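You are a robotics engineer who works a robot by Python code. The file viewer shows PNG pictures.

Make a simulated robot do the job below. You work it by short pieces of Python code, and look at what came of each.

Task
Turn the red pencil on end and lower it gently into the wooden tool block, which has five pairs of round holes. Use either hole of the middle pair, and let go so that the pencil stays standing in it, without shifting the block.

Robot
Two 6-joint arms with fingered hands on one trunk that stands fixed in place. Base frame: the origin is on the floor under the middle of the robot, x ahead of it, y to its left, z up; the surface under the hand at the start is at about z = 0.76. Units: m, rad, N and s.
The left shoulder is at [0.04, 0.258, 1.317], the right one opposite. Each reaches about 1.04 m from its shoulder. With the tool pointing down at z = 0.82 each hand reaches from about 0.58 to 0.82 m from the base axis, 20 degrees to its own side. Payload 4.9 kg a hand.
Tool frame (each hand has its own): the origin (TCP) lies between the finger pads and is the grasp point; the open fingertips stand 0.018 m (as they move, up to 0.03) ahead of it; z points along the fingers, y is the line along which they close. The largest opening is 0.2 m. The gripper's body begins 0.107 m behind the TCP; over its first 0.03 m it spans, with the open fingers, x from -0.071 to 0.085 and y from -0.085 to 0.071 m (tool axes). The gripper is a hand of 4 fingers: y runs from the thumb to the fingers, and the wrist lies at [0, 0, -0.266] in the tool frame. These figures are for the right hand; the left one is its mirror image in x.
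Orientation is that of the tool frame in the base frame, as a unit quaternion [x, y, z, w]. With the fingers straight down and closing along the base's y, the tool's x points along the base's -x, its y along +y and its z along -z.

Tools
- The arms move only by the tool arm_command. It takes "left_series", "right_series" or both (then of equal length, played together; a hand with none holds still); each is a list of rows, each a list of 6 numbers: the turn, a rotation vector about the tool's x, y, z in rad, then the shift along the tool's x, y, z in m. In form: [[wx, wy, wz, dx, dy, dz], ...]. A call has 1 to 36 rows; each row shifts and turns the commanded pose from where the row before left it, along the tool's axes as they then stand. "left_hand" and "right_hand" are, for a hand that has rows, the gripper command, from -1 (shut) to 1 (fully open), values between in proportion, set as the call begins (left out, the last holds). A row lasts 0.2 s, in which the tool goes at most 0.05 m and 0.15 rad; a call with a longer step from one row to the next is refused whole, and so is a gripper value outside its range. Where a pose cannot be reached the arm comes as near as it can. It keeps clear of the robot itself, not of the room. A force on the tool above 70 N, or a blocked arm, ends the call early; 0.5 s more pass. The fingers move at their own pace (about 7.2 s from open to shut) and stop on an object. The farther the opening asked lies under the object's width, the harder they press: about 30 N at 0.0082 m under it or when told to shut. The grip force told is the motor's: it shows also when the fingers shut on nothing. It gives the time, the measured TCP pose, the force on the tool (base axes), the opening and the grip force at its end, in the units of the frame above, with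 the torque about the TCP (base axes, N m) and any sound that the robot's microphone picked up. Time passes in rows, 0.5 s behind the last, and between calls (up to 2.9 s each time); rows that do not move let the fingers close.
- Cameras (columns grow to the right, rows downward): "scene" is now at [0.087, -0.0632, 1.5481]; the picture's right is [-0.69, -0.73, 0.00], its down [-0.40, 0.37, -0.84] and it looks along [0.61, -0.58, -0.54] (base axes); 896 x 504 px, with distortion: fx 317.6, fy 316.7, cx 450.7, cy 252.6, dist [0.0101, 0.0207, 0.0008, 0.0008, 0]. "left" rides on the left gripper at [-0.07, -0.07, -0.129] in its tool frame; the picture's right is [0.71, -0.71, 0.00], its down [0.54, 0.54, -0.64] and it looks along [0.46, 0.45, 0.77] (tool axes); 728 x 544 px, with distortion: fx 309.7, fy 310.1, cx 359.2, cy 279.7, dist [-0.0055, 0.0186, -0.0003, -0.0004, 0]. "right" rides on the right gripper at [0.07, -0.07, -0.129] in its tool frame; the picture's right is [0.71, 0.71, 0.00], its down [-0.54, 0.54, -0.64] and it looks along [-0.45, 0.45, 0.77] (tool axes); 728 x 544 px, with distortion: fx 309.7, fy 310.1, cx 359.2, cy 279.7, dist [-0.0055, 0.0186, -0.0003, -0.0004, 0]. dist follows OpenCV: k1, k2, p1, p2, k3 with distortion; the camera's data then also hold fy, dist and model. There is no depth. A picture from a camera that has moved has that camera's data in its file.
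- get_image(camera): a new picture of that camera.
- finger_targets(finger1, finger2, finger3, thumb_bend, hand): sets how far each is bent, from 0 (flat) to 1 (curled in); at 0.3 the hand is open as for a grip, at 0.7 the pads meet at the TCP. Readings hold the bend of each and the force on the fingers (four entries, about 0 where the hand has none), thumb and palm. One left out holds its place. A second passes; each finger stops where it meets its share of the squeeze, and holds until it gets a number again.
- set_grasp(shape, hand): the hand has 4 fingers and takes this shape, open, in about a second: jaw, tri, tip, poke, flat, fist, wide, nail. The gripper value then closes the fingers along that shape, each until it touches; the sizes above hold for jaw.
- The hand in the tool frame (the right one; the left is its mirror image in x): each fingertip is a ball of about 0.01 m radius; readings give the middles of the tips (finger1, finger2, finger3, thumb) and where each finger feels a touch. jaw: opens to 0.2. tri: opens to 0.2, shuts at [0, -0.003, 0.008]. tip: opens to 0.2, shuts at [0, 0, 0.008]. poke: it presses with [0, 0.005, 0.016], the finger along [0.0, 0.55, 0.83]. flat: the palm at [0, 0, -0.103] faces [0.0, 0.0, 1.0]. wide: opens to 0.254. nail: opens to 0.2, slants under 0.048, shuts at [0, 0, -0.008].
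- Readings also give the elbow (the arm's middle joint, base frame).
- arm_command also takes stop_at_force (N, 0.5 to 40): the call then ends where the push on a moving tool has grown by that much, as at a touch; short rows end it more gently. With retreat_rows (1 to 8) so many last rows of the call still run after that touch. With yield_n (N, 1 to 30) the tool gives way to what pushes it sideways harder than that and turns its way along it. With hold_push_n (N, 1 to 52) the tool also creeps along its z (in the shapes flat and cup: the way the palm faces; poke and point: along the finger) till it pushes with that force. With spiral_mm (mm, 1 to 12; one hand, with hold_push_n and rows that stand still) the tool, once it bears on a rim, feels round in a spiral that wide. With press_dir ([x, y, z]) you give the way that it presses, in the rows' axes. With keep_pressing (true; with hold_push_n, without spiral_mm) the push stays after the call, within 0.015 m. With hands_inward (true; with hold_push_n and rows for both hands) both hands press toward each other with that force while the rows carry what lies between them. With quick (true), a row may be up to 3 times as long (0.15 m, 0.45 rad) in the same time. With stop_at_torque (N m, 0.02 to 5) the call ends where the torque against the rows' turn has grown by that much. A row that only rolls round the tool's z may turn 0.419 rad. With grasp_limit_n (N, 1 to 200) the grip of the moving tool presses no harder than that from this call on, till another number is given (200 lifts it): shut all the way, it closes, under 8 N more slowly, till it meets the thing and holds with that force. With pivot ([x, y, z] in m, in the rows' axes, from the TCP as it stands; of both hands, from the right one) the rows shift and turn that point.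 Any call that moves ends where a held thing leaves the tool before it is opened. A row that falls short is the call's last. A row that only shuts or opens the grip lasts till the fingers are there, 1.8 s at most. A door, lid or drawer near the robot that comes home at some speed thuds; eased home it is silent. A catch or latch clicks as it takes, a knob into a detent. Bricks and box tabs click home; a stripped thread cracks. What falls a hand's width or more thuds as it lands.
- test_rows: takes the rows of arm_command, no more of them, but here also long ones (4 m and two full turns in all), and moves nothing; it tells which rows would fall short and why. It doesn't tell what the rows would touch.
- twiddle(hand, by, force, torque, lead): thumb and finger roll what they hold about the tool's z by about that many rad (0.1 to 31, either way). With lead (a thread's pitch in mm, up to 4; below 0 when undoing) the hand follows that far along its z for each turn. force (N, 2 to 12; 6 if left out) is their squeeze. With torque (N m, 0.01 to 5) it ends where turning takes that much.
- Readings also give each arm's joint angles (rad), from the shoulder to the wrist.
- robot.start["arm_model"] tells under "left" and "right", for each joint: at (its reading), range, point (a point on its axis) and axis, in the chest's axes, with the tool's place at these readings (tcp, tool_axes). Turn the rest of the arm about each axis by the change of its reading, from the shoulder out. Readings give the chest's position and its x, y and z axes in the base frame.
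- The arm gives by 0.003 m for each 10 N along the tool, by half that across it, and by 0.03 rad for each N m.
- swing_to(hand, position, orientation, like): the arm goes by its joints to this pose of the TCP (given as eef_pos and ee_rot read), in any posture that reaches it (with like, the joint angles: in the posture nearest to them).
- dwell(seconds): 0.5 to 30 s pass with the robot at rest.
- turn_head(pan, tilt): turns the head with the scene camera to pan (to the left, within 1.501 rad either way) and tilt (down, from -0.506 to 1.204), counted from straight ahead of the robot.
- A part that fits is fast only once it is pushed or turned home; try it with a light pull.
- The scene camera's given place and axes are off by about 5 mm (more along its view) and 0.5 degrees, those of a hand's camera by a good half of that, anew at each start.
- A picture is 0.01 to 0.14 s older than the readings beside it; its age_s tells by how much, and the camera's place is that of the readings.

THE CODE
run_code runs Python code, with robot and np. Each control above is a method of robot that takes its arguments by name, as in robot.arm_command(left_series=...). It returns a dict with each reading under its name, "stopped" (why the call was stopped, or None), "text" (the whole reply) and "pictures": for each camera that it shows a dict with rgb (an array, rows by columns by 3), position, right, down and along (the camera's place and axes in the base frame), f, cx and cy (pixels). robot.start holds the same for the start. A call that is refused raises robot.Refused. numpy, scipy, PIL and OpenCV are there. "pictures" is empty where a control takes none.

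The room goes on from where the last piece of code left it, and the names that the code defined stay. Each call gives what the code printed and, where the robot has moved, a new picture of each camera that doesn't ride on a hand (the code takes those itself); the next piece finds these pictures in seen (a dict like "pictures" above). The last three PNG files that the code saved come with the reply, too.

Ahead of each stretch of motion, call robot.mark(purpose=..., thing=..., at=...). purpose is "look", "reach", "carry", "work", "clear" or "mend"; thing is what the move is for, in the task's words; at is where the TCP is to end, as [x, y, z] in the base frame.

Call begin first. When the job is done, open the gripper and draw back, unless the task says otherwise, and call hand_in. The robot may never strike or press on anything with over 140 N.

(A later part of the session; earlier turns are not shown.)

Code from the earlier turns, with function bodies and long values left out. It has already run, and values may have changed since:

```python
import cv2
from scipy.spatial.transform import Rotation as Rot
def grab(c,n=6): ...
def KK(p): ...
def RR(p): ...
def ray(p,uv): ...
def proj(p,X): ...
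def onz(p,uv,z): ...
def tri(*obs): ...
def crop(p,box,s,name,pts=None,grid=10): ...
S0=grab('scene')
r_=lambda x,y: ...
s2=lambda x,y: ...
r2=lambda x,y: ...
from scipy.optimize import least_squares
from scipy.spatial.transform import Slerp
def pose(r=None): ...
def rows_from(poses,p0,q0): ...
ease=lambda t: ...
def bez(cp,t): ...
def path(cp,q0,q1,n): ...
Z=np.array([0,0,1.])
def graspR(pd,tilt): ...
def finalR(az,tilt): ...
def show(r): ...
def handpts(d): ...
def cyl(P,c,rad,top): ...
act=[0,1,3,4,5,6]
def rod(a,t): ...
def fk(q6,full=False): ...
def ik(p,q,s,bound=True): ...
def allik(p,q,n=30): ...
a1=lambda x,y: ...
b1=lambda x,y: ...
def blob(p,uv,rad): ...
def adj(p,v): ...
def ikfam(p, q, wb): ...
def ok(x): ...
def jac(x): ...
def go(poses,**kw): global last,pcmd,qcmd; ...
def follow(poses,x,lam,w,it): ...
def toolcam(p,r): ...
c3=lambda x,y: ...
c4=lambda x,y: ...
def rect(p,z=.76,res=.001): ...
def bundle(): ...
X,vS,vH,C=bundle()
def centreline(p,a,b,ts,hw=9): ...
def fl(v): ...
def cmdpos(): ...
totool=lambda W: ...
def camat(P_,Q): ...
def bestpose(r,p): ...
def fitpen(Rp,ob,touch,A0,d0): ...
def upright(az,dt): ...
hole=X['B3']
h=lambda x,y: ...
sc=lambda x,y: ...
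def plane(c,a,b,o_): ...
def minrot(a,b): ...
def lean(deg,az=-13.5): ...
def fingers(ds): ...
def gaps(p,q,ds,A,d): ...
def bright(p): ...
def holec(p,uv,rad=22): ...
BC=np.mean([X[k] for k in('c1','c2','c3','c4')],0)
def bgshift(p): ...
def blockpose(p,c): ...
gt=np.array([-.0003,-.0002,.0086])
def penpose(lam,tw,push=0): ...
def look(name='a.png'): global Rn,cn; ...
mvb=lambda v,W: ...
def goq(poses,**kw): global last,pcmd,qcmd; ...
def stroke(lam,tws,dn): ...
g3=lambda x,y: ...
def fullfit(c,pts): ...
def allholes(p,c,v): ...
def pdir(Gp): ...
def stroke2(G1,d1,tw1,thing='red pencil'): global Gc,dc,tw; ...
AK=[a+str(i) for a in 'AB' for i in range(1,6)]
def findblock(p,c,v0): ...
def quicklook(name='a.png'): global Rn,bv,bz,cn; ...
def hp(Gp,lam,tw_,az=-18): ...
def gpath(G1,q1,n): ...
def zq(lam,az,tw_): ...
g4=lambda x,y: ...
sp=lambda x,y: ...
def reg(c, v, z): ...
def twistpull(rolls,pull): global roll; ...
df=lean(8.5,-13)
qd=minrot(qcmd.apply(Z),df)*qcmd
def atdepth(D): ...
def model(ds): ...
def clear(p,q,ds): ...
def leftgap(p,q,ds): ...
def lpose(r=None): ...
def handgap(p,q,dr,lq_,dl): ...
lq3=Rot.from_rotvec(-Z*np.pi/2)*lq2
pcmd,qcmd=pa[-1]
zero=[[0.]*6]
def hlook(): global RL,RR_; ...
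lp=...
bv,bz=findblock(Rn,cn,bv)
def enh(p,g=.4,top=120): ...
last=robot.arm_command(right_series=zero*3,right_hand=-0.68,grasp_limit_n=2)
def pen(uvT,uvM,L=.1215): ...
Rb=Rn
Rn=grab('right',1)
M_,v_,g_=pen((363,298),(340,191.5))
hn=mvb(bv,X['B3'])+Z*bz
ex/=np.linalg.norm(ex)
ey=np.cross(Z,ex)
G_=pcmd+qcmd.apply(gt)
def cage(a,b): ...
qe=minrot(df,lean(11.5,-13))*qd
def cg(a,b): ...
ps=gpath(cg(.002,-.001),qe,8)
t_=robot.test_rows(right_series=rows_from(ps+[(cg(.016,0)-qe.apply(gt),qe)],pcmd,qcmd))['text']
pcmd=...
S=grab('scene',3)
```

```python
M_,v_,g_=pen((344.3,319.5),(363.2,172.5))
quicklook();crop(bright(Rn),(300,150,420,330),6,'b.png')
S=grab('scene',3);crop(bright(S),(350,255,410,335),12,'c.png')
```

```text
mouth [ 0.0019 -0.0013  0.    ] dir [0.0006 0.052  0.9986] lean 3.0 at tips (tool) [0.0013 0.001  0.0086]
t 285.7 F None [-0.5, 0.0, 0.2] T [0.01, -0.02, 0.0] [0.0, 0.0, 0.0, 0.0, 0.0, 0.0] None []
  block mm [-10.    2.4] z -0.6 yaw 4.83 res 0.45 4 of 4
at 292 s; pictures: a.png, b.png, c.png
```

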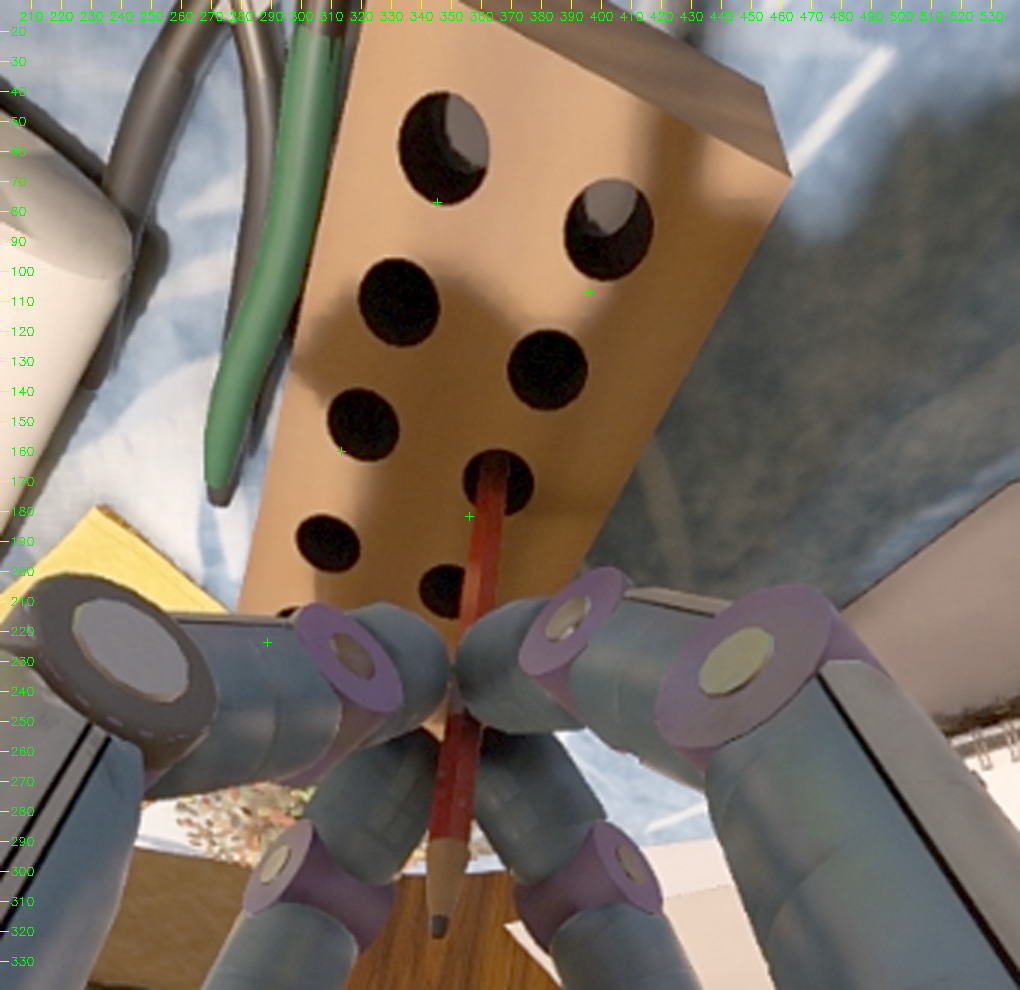

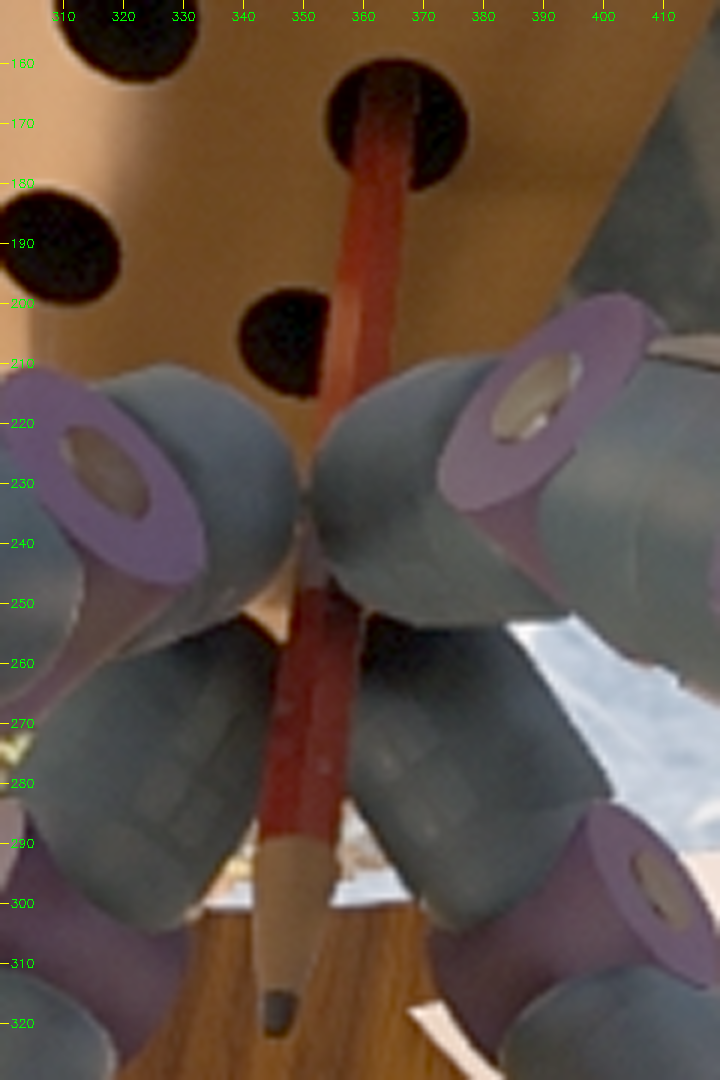

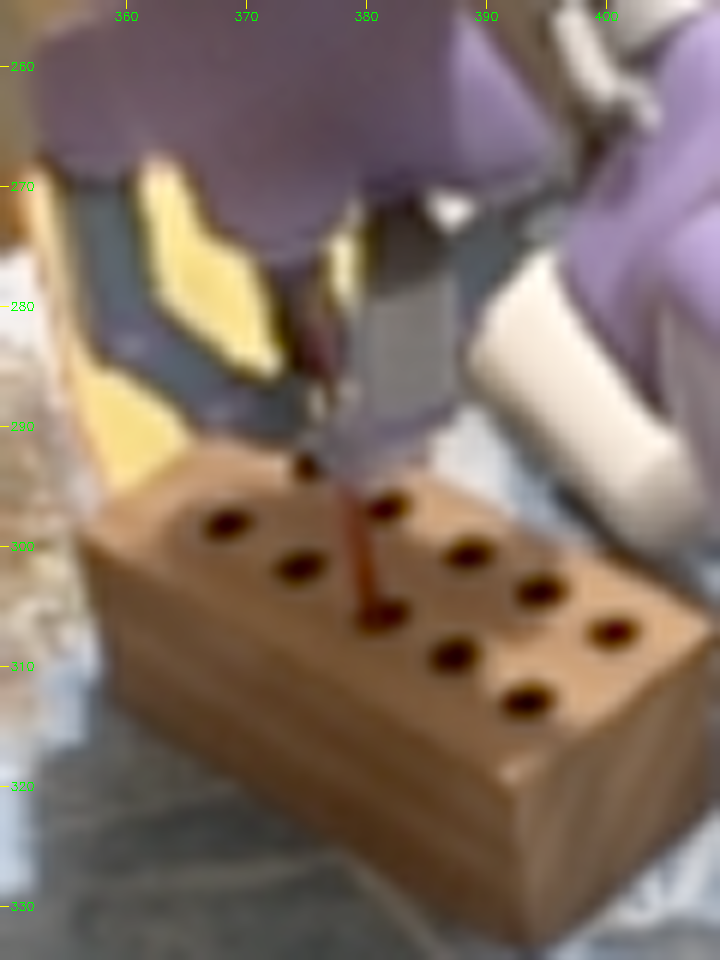

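```python
hn=mvb(bv,X['B3'])+Z*bz
ps=gpath(cg(.001,-.016),qe,7)
robot.mark(purpose='mend',thing='red pencil',at=[float(x) for x in ps[-1][0]])
goq(ps,stop_at_force=2.0)
if last['stopped']:pcmd=cmdpos().mean(0)
quicklook();crop(bright(Rn),(280,150,420,330),6,'b.png');Rcg=Rn
robot.mark(purpose='clear',thing='red pencil',at=[float(x) for x in pcmd])
last=robot.arm_command(right_series=zero*2,right_hand=-0.4)
print(last['right_fingertips'])
quicklook()
S=grab('scene',3);crop(bright(S),(350,255,410,335),12,'c.png')
```

```text
t 293.6 F None [0.4, 0.1, -0.3] T [-0.01, 0.03, -0.02] [0.0, 0.0, 0.0, 0.0, 0.1, 0.0] None []
  block mm [-11.8   2.6] z 0.4 yaw 4.66 res 0.23 5 of 5
[[0.0398, 0.0004, 0.0081], [-0.0007, 0.0401, 0.008], [-0.0398, 0.0001, 0.0081], [-0.0002, -0.039, 0.0086]]
t 294.9 F [-0.02, -0.21, 0.01] [-0.3, 0.3, -0.2] T [-0.02, 0.0, 0.0] [0.0, 0.1, 0.0, 0.0, 0.0, 0.0] None []
  block mm [-11.4   2.8] z 0.2 yaw 4.72 res 0.41 7 of 7
at 296 s; pictures: scene, b.png, a.png, c.png
```

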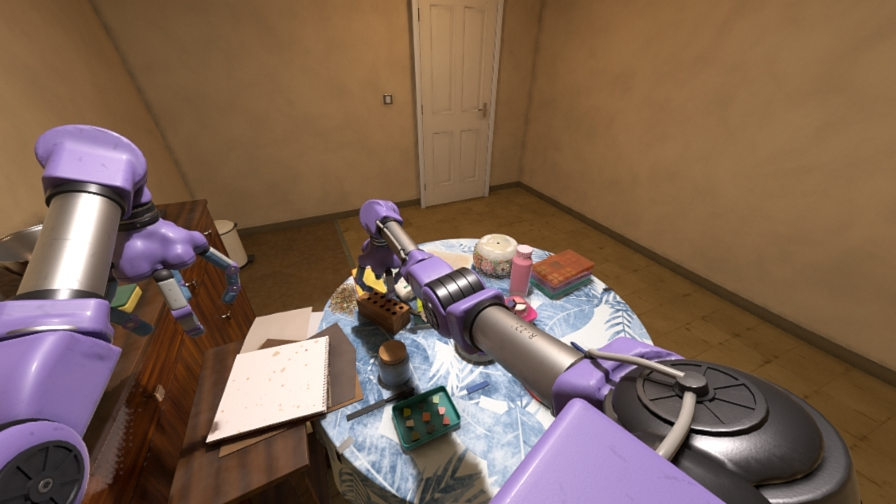

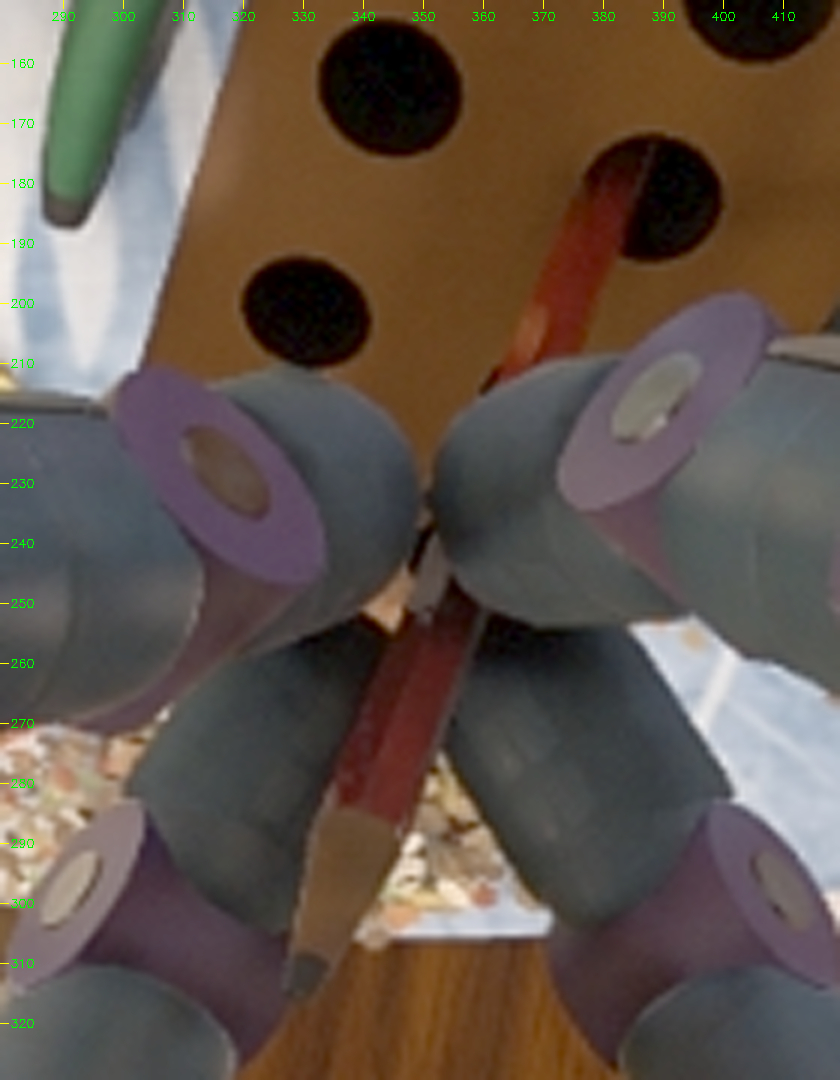

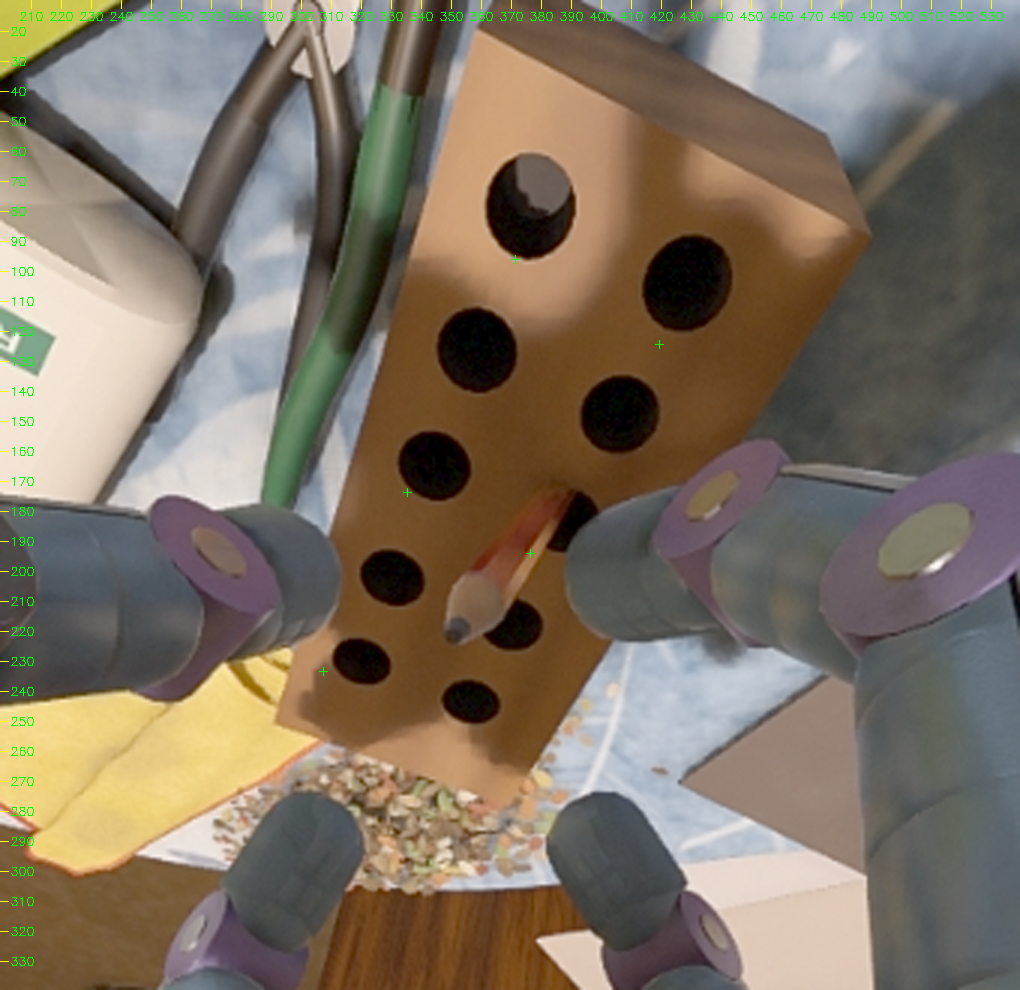

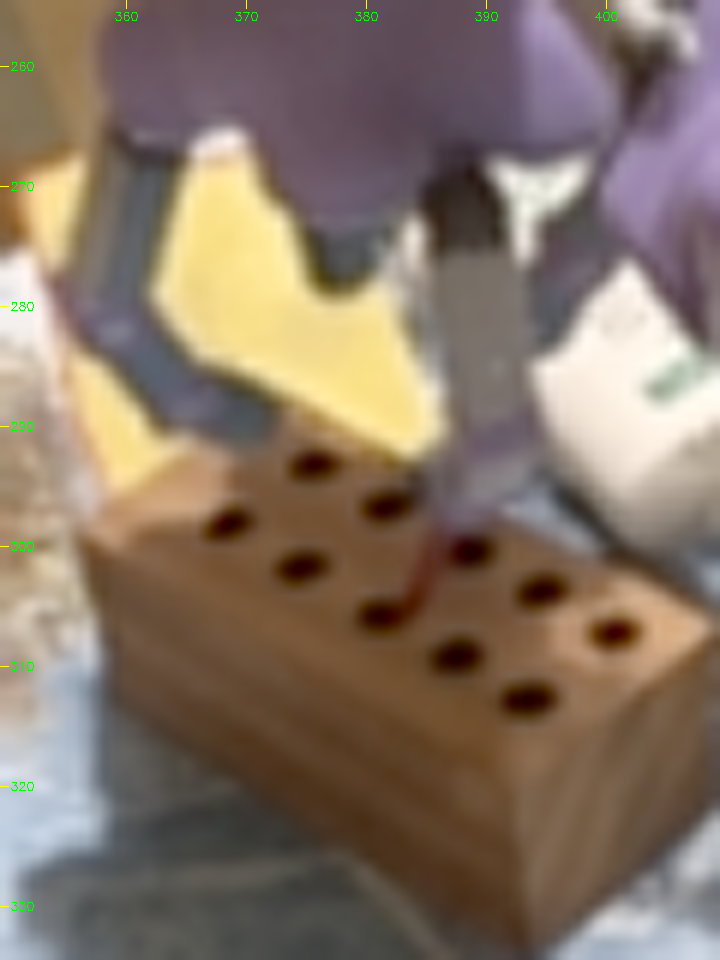

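```python
M_,v_,g_=pen((351,220.5),(385,176))
pen((329.5,314),(381.5,184.5))
quicklook();crop(bright(grab('right',3)),(330,150,420,250),10,'b.png')
```

```text
mouth [-0.0033 -0.0048  0.    ] dir [-0.2964 -0.2487  0.9221] lean 22.8 at tips (tool) [ 0.0289 -0.0153  0.0086]
mouth [ 0.0035 -0.003   0.    ] dir [ 0.0076 -0.1342  0.9909] lean 7.7 at tips (tool) [0.0013 0.002  0.0086]
t 294.9 F [-0.02, -0.21, 0.01] [-0.3, 0.3, -0.2] T [-0.02, 0.0, 0.0] [0.0, 0.1, 0.0, 0.0, 0.0, 0.0] None []
  block mm [-11.4   2.8] z 0.2 yaw 4.7 res 0.4 7 of 7
at 300 s; pictures: a.png, b.png
```

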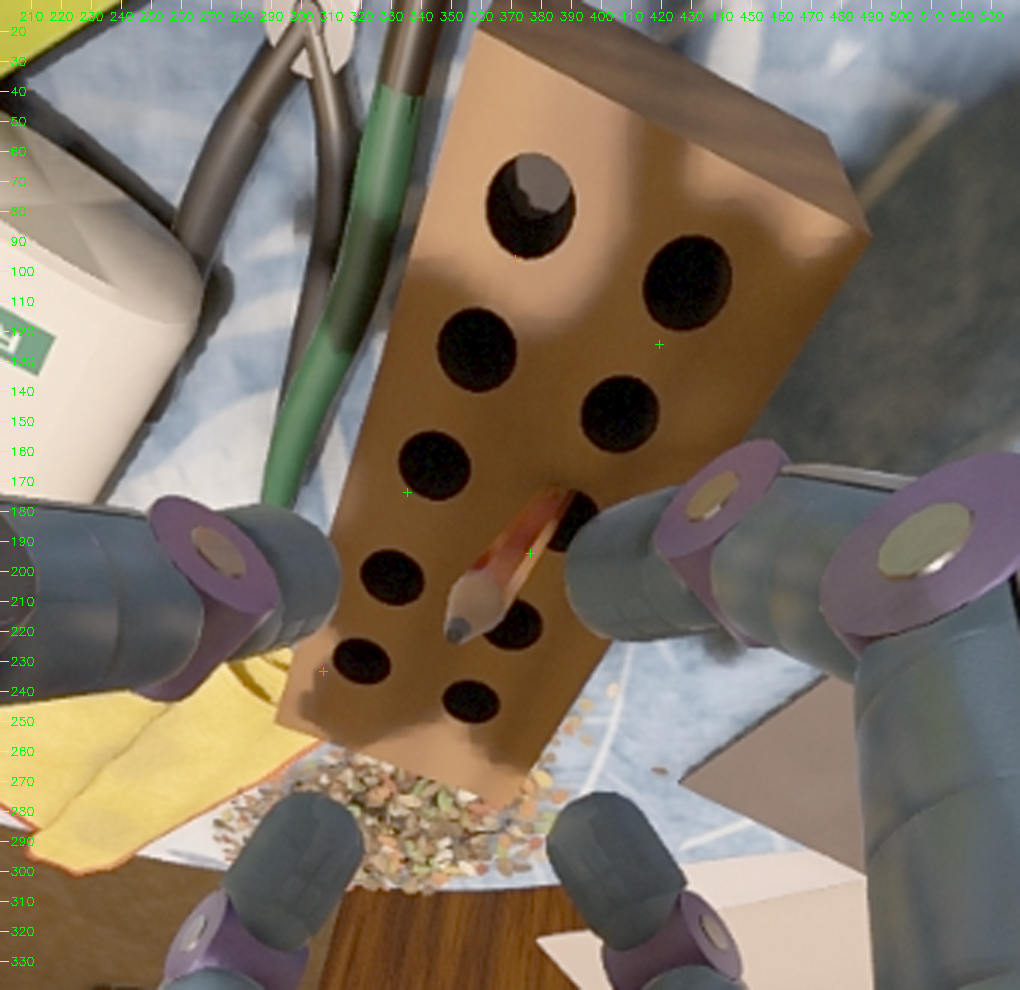

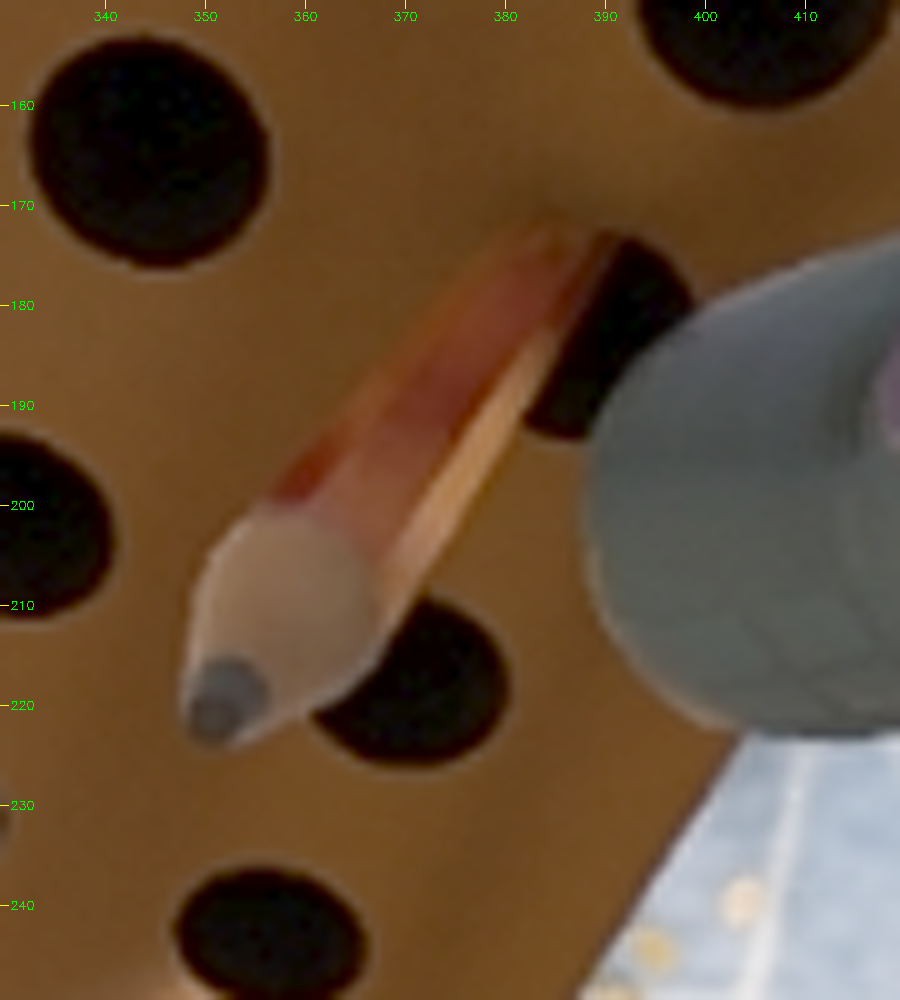

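```python
def cent(p,uv):
    g=p['rgb'][...,0].astype(float);x0,y0=int(round(uv[0])),int(round(uv[1]));ys,xs=np.mgrid[y0-2:y0+3,x0-3:x0+4];I=g[ys,xs]
    def f(a):
        dx,dy=xs-a[0],ys-a[1];return ((a[2]+a[4]*dx+a[5]*dy)*(1-a[3]*np.exp(-((dx/2.2)**2+((dy+.15*dx)/1.35)**2)**1.6))-I).ravel()
    o=least_squares(f,[uv[0],uv[1],I.max(),.8,0,0]);return o.x[:2],np.sqrt(np.mean(o.fun**2))/o.x[2]
def scenefit(S,v0,keys):
    c=adj(S0,vS);P0=[];U=[]
    for k in keys:
        u0,e0=cent(S0,proj(c,X[k])[0]);W=onz(c,u0,hole[2]);u1,e1=cent(S,proj(c,mvb(v0,W))[0]);u1,e1=cent(S,u1)
        if max(e0,e1)<.1:P0.append(W);U.append(u1)
    o=least_squares(lambda v:(proj(c,mvb(v,np.array(P0)))-U).ravel(),v0,x_scale=.001,loss='soft_l1',f_scale=.1)
    print('scene: block mm',np.round(o.x[:2]*1000,1),'yaw',round(np.degrees(o.x[2]),2),'res',round(np.abs(o.fun).max(),2),len(U));return o.x
S=grab('scene',8);print(S['position']-S0['position'],S['along']-S0['along'])
KS=[k for k in AK if k!='B3'];bs=scenefit(S,bv,KS)
a_=S0['rgb'][230:300,470:600,1].astype(np.float32);b_=S['rgb'][230:300,470:600,1].astype(np.float32);print('static shift',cv2.phaseCorrelate(a_,b_))
crop(bright(S0),(330,260,450,350),8,'a.png');crop(bright(S),(330,260,450,350),8,'b.png')
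ex=mvb(bs,X['B5'])-mvb(bs,X['B1'])+mvb(bs,X['A5'])-mvb(bs,X['A1']);ex[2]=0;ex/=np.linalg.norm(ex);ey=np.cross(Z,ex);Bc=mvb(bs,BC)
print({k:np.round([(mvb(bs,X[k])-Bc)@ex,(mvb(bs,X[k])-Bc)@ey],4) for k in('c1','c2','c3','c4')})
def pushsim(r,u,c):
    x,y=r[:2];D=c*c+x*x+y*y;vx=((c*c+x*x)*u[0]+x*y*u[1])/D;vy=(x*y*u[0]+(c*c+y*y)*u[1])/D;return np.array([vx,vy,(x*vy-y*vx)/c/c])
for yo in(.02,.028):
  r_=-ex*.088+ey*yo
  for c in(.052,.07,.09):
    o=least_squares(lambda u:(bs+pushsim(r_,u,c))*[1,1,.06],[.01,0]);print(yo,c,o.x,np.round((bs+pushsim(r_,o.x,c))*[1000,1000,57.3],1))
```

```text
[0. 0. 0.] [0. 0. 0.]
scene: block mm [-12.5   1.3] yaw 4.5 res 0.31 6
static shift ((0.29505918499118877, 0.09939546171192859), 0.4476208612261486)
{'c1': array([-0.0862, -0.0391]), 'c2': array([-0.0879,  0.0384]), 'c3': array([0.0886, 0.0381]), 'c4': array([ 0.0855, -0.0373])}
0.02 0.052 [0.0129 0.0064] [0.1 2.4 1.2]
0.02 0.07 [0.0128 0.0048] [0.1 2.7 2.4]
0.02 0.09 [0.0127 0.0028] [0.1 2.4 3.4]
0.028 0.052 [0.0135 0.0063] [0.2 1.5 0.7]
0.028 0.07 [0.0134 0.0051] [0.3 2.1 1.8]
0.028 0.09 [0.0131 0.0033] [0.3 2.1 2.9]
at 304 s; pictures: a.png, b.png
```

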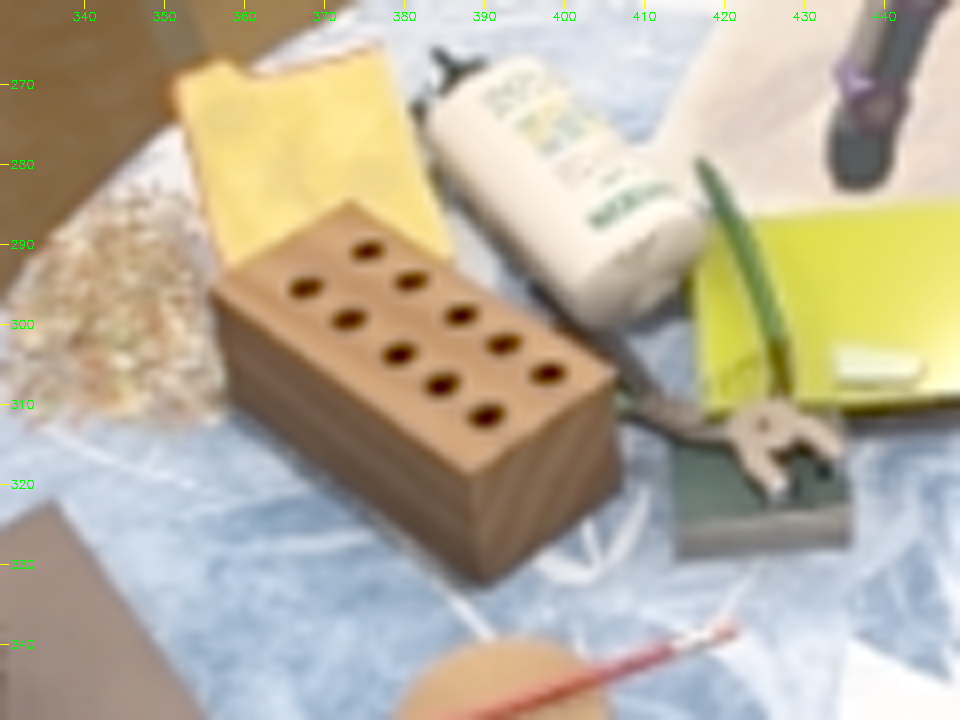

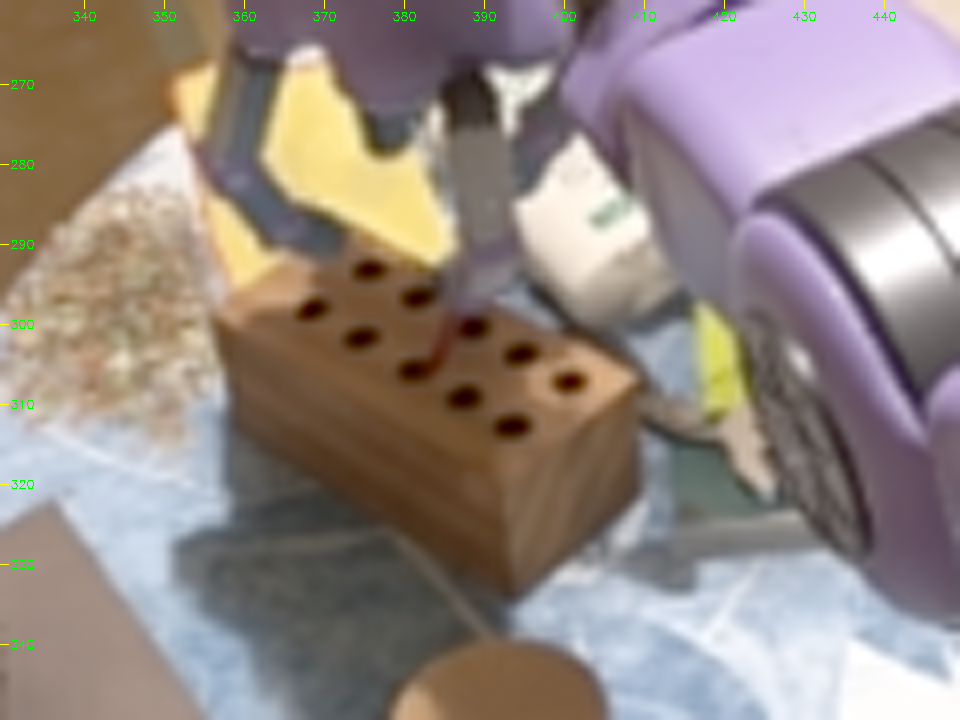

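```python
def fingers(ds):
    out=[]
    for a,d in enumerate(ds):
        e=np.array([np.cos(a*np.pi/2),np.sin(a*np.pi/2),0]);I=lambda *y:np.interp(d,[.01,.05,.11],y)
        ch_=[(.06,-.115),(I(.052,.082,.103),I(-.044,-.046,-.056)),(d+I(.019,.015,0),I(-.003,-.008,-.014)),(d,.008)]
        out.append([e*(r0+(r1-r0)*t)+Z*(z0+(z1-z0)*t) for (r0,z0),(r1,z1) in zip(ch_,ch_[1:]) for t in np.linspace(0,1,8)])
    return np.array(out)
bq=np.array([-.012,.002,np.radians(4.6)]);Bc=mvb(bq,BC);dp=-v_;E=M_+v_*.1215
cpt=Bc-ex*.0877+ey*.026;cpt[2]=.810
ML=model([.06]*4)*[-1,1,1,1];WL=lq3.apply(ML[:,:3])+lp
qn=minrot(qe.apply(Z),lean(22,0))*Rot.from_rotvec(-qe.apply(Z)*np.radians(-22))*qe;th=np.array([0,-.11,.008])
pn0=cpt-ex*.018-qn.apply(th);pn1=cpt-ex*.009+[.013,.006,0]-qn.apply(th);print(pn0,pn1,qn.apply(th))
up=pcmd+np.array([-.012,-.008,.085])
pa=path([pcmd,up,up+[-.01,.05,.01],pn0+[-.015,0,.14],pn0+[-.012,0,.035]],qcmd,qn,22)
sl=Slerp([0,1],Rot.concatenate([qcmd,qn]));pa=[(p,sl(ease(np.clip((i+1-5)/17,0,1)))) for i,(p,q) in enumerate(pa)]
x=np.array(last['right_joint angles'])[act]
for i,(p,q) in enumerate(pa+[(pn0,qn),(pn1,qn)]):
    d=min(.04+.0028*(i+1),.11);x,e=ik(p,q,x);print(i,p,round(d,3),clear(p,q,[d]*4),clear(p,q,[.04+(d-.04)*.4]*4)[0],leftgap(p,q,[d]*4),np.round(x,2),round(e,4),np.round(fk(x,True)[2][2],2))
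print(robot.test_rows(right_series=rows_from(pa+[(pn0,qn),(pn1,qn)],pcmd,qcmd))['text'])
print(proj(camat(pn1,qn),np.array([X[k] for k in AK])))
```

```text
[ 0.7715 -0.3584  0.8413] [ 0.7934 -0.3509  0.8413] [-0.056  -0.0897 -0.0313]
0 [ 0.8139 -0.4598  0.9162] 0.043 [0.004 0.058 0.121 0.887] 0.003 0.276 [ 1.09  0.26  0.54  0.65 -1.74 -1.02] 0.0 [ 0.37 -0.36  1.18]
1 [ 0.8131 -0.4602  0.9219] 0.046 [0.006 0.063 0.122 0.892] 0.004 0.276 [ 1.08  0.26  0.57  0.67 -1.76 -1.01] 0.0 [ 0.37 -0.36  1.18]
2 [ 0.8118 -0.4604  0.9303] 0.048 [0.009 0.071 0.124 0.9  ] 0.006 0.274 [ 1.08  0.27  0.6   0.69 -1.8  -0.99] 0.0 [ 0.37 -0.36  1.18]
3 [ 0.8101 -0.4599  0.9405] 0.051 [0.013 0.081 0.127 0.909] 0.009 0.27 [ 1.07  0.27  0.64  0.71 -1.84 -0.97] 0.0 [ 0.37 -0.36  1.17]
4 [ 0.8079 -0.4583  0.9514] 0.054 [0.018 0.091 0.129 0.92 ] 0.013 0.265 [ 1.06  0.27  0.68  0.74 -1.89 -0.94] 0.0 [ 0.37 -0.36  1.17]
5 [ 0.8053 -0.4551  0.9621] 0.057 [0.023 0.101 0.131 0.93 ] 0.018 0.259 [ 1.05  0.27  0.73  0.77 -1.94 -0.9 ] 0.0 [ 0.37 -0.36  1.17]
6 [ 0.8022 -0.4501  0.9716] 0.06 [0.023 0.11  0.132 0.939] 0.018 0.252 [ 1.03  0.27  0.79  0.8  -1.99 -0.85] 0.0 [ 0.36 -0.36  1.16]
7 [ 0.7986 -0.4433  0.9791] 0.062 [0.023 0.117 0.131 0.945] 0.018 0.244 [ 1.01  0.27  0.85  0.83 -2.04 -0.8 ] 0.0 [ 0.36 -0.36  1.15]
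8 [ 0.7945 -0.4348  0.9842] 0.065 [0.022 0.121 0.126 0.949] 0.019 0.235 [ 0.98  0.26  0.92  0.86 -2.07 -0.74] 0.0 [ 0.36 -0.36  1.14]
9 [ 0.79   -0.4249  0.9864] 0.068 [0.019 0.125 0.12  0.95 ] 0.019 0.225 [ 0.94  0.26  0.98  0.89 -2.11 -0.68] 0.0 [ 0.35 -0.35  1.13]
10 [ 0.7851 -0.4143  0.9855] 0.071 [0.017 0.126 0.111 0.948] 0.02 0.215 [ 0.91  0.25  1.05  0.91 -2.12 -0.62] 0.0 [ 0.34 -0.35  1.12]
11 [ 0.7801 -0.4034  0.9814] 0.074 [0.015 0.126 0.101 0.942] 0.023 0.206 [ 0.87  0.24  1.11  0.92 -2.13 -0.57] 0.0 [ 0.34 -0.35  1.11]
12 [ 0.7752 -0.3928  0.9742] 0.076 [0.017 0.118 0.089 0.934] 0.027 0.198 [ 0.83  0.23  1.16  0.92 -2.12 -0.53] 0.0 [ 0.33 -0.34  1.1 ]
13 [ 0.7706 -0.3833  0.9643] 0.079 [0.023 0.106 0.076 0.922] 0.034 0.192 [ 0.78  0.23  1.21  0.91 -2.1  -0.49] 0.0 [ 0.32 -0.34  1.08]
14 [ 0.7667 -0.3751  0.9522] 0.082 [0.033 0.092 0.063 0.909] 0.041 0.189 [ 0.74  0.22  1.24  0.89 -2.07 -0.46] 0.0 [ 0.31 -0.34  1.07]
15 [ 0.7636 -0.3686  0.9384] 0.085 [0.043 0.077 0.051 0.894] 0.048 0.188 [ 0.71  0.21  1.27  0.87 -2.03 -0.45] 0.0 [ 0.3  -0.34  1.06]
16 [ 0.7614 -0.364   0.9238] 0.088 [0.051 0.061 0.041 0.878] 0.055 0.189 [ 0.67  0.2   1.29  0.84 -1.98 -0.44] 0.0 [ 0.29 -0.33  1.05]
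17 [ 0.76   -0.361   0.9094] 0.09 [0.058 0.045 0.034 0.862] 0.06 0.191 [ 0.64  0.2   1.29  0.82 -1.93 -0.44] 0.0 [ 0.29 -0.33  1.04]
18 [ 0.7594 -0.3593  0.8964] 0.093 [0.06  0.032 0.03  0.848] 0.06 0.195 [ 0.62  0.2   1.29  0.79 -1.88 -0.44] 0.0 [ 0.28 -0.33  1.04]
19 [ 0.7593 -0.3586  0.8858] 0.096 [0.055 0.023 0.027 0.836] 0.056 0.2 [ 0.61  0.2   1.29  0.77 -1.84 -0.44] 0.0 [ 0.28 -0.33  1.04]
20 [ 0.7594 -0.3585  0.8788] 0.099 [0.052 0.018 0.026 0.828] 0.053 0.203 [ 0.6   0.19  1.28  0.76 -1.82 -0.44] 0.0 [ 0.27 -0.33  1.03]
21 [ 0.7595 -0.3584  0.8763] 0.102 [0.052 0.017 0.025 0.825] 0.052 0.203 [ 0.6   0.19  1.28  0.76 -1.81 -0.44] 0.0 [ 0.27 -0.33  1.03]
22 [ 0.7715 -0.3584  0.8413] 0.104 [0.045 0.001 0.025 0.789] 0.043 0.21 [ 0.61  0.18  1.16  0.69 -1.68 -0.52] 0.0 [ 0.28 -0.32  1.04]
23 [ 0.7934 -0.3509  0.8413] 0.107 [ 0.046 -0.013  0.038  0.788] 0.046 0.199 [ 0.68  0.16  1.05  0.64 -1.62 -0.55] 0.0 [ 0.3  -0.32  1.05]
every row is in reach
right fingertips at the last pose, as now bent (base frame): [[0.766, -0.327, 0.822], [0.817, -0.318, 0.843], [0.826, -0.374, 0.846], [0.775, -0.382, 0.826]]
[[ 41.7084 164.158 ]
 [ 91.2942 209.6695]
 [125.5099 242.0488]
 [155.6248 270.553 ]
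 [175.9609 290.2754]
 [125.3657 172.7605]
 [159.3644 215.8658]
 [183.5181 246.9049]
 [204.918  274.5254]
 [219.7721 293.7603]]
at 307 s; pictures: scene
```

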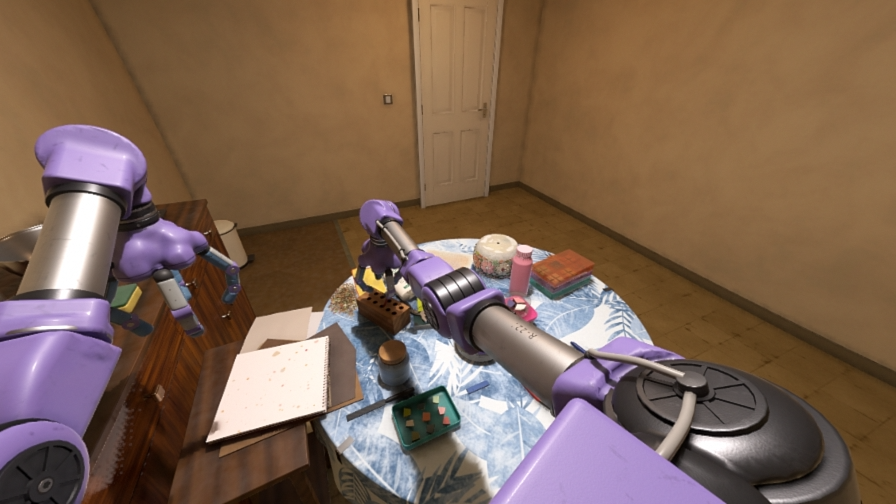

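```python
qn=minrot(qe.apply(Z),lean(22,6))*Rot.from_rotvec(-qe.apply(Z)*np.radians(-30))*qe
pn0=cpt-ex*.019-qn.apply(th);pn1=cpt-ex*.009+[.013,.006,0]-qn.apply(th);print(pn0,pn1,qn.apply(th))
up=pcmd+np.array([-.014,-.012,.095])
pa=path([pcmd,up,up+[-.01,.05,.01],pn0+[-.015,0,.14],pn0+[-.008,0,.03]],qcmd,qn,24)
sl=Slerp([0,1],Rot.concatenate([qcmd,qn]));pa=[(p,sl(ease(np.clip((i+1-6)/18,0,1)))) for i,(p,q) in enumerate(pa)]
C=np.array([clear(p,q,[min(.04+k*(i+1),.11)]*4) for k in(.0028,.0012) for i,(p,q) in enumerate(pa)]);print(C.min(0),C[4:24].min(0),clear(pn0,qn,[.11]*4),clear(pn1,qn,[.11,.11,.11,.011]))
t_=robot.test_rows(right_series=rows_from(pa+[(pn0,qn),(pn1,qn)],pcmd,qcmd))['text'];print(t_)
if t_.startswith('every row') and C[:,:3].min()>.002 and C[4:24,0].min()>.01:
    robot.mark(purpose='mend',thing='wooden tool block',at=[float(x) for x in pa[-1][0]])
    goq(pa,right_hand=1)
    print(last['right_fingertips'],last['stopped'],pose()[0]-pcmd,last['right_finger forces'])
    Rn=grab('right',2);cn=camat(pcmd,pose()[1]);crop(bright(Rn),(0,40,400,400),3,'a.png',proj(cn,np.array([X[k] for k in AK]+[pcmd+pose()[1].apply(th),cpt])))
    S=grab('scene',4);crop(bright(S),(310,240,450,370),7,'c.png')
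    print(findblock(Rn,cn,bv))
```

```text
[ 0.7807 -0.369   0.8486] [ 0.8035 -0.3613  0.8486] [-0.0662 -0.0793 -0.0386]
[0.003 0.014 0.042 0.828] [0.016 0.014 0.042 0.828] [0.03  0.006 0.039 0.797] [0.032 0.027 0.046 0.801]
every row is in reach
right fingertips at the last pose, as now bent (base frame): [[0.779, -0.333, 0.832], [0.831, -0.332, 0.853], [0.833, -0.388, 0.851], [0.782, -0.389, 0.83]]
[[0.1108, -0.0005, 0.0075], [-0.0002, 0.1106, 0.0083], [-0.1102, -0.0003, 0.008], [-0.0001, -0.1104, 0.0079]] None [-0.0011 -0.0001 -0.0001] [0.0, 0.1, 0.0, 0.0, 0.0, 0.0]
  block mm [-11.5   2.6] z 0.7 yaw 4.78 res 0.45 7 of 7
(array([-0.0115,  0.0026,  0.0835]), np.float64(0.0006648301201625631))
at 317 s; pictures: scene, a.png, c.png
```

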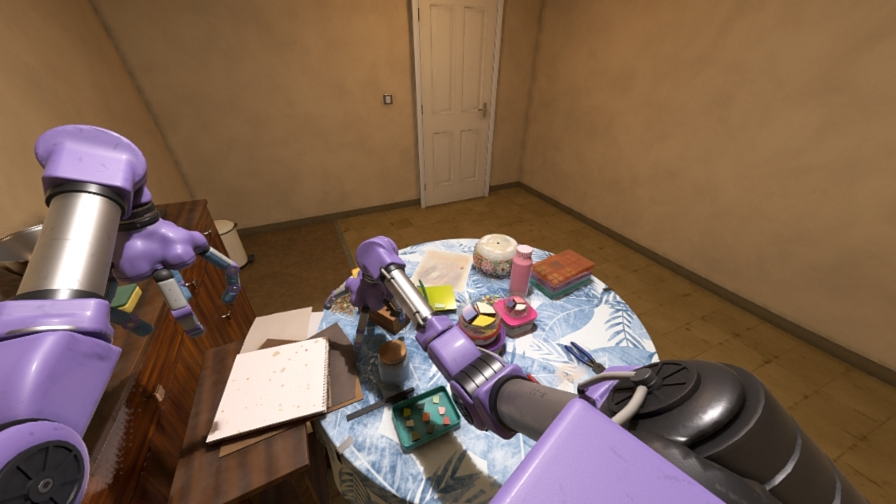

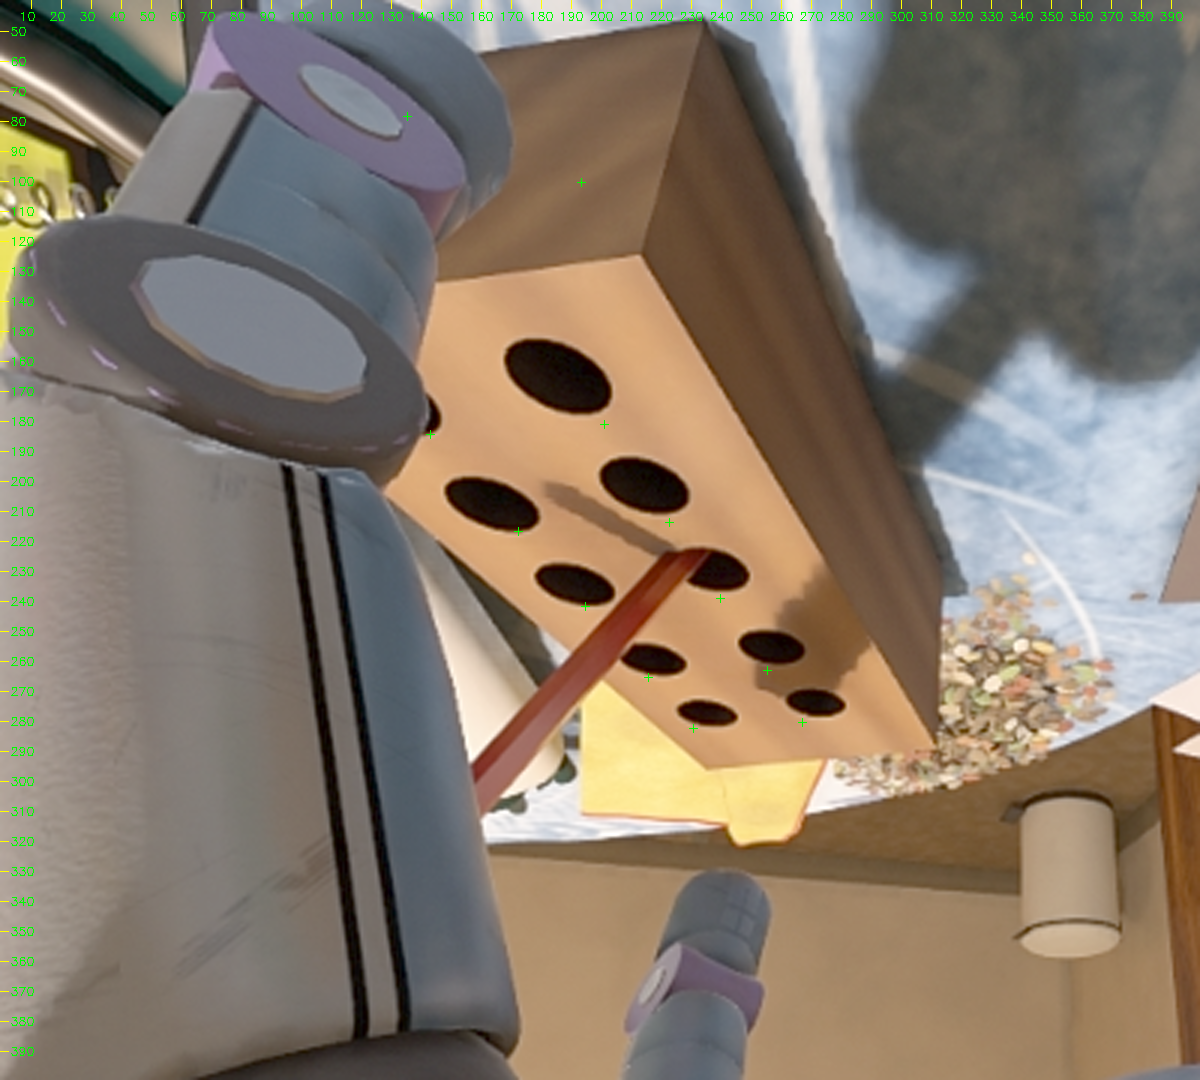

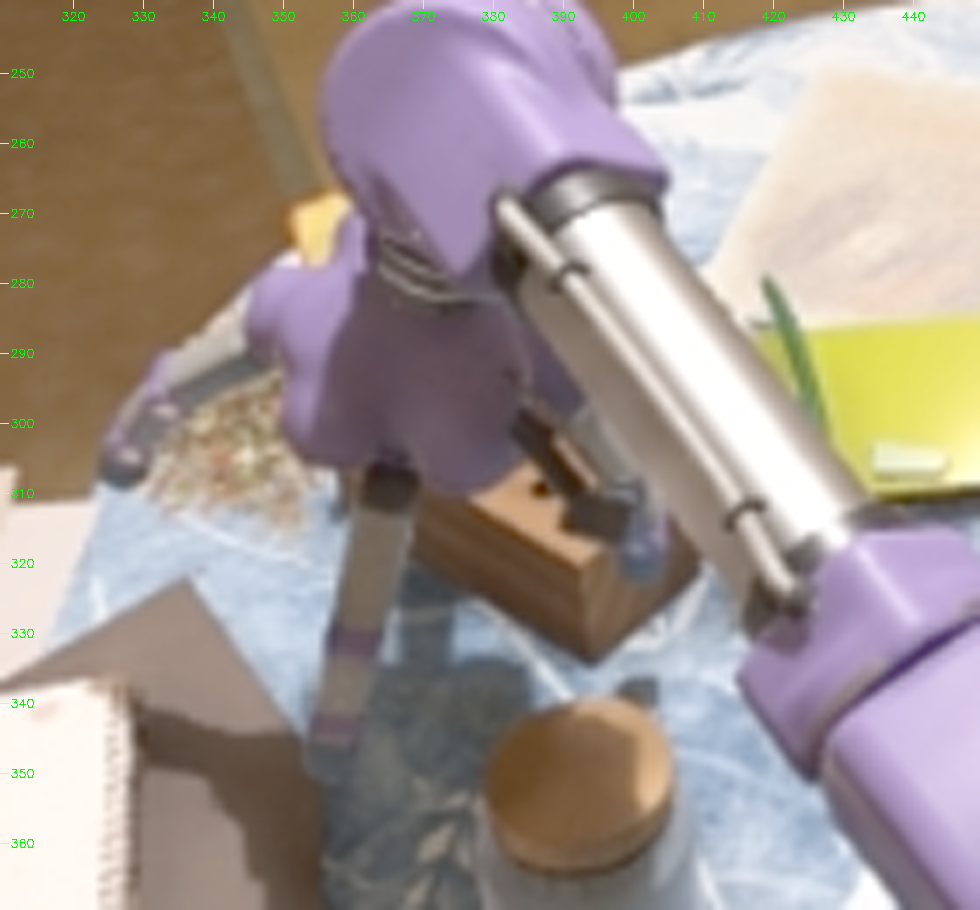

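```python
pc0=cpt+ey*.002-ex*.0105-qn.apply(th);u_=np.array([.0125,.0055,0])
ps=path([pcmd,pn0+ey*.002-ex*.004,pc0-ex*.002],qn,qn,7)+[(pc0+u_*f,qn) for f in(0,.12,.24,.36,.48,.6)]
robot.mark(purpose='mend',thing='wooden tool block',at=[float(x) for x in ps[-1][0]])
goq(ps,stop_at_force=9)
if last['stopped']:pcmd=cmdpos().mean(0)
def pushlook():
    global Rn,cn,bv,bz
    print(last['stopped'],pose()[0]-pcmd,last['right_finger forces'],last['right_wrist_force'],last['right_fingertips'][3],last.get('right_touch'))
    Rn=grab('right',1);cn=camat(*pose());crop(bright(Rn),(0,40,400,400),3,'a.png',proj(cn,np.array([X[k] for k in AK])))
    bv,bz=findblock(Rn,cn,bv)
pushlook()
```

```text
None [-0.0013  0.0005 -0.0004] [0.0, 0.1, 0.0, 0.1, 0.6, 0.0] [-0.5, -0.3, -0.6] [-0.0001, -0.1104, 0.0079] [None, None, None, [-0.0051, -0.1035, 0.0112]]
  block mm [-7.4  2.8] z -0.0 yaw 2.7 res 0.0 1 of 1
at 320 s; pictures: scene, a.png
```

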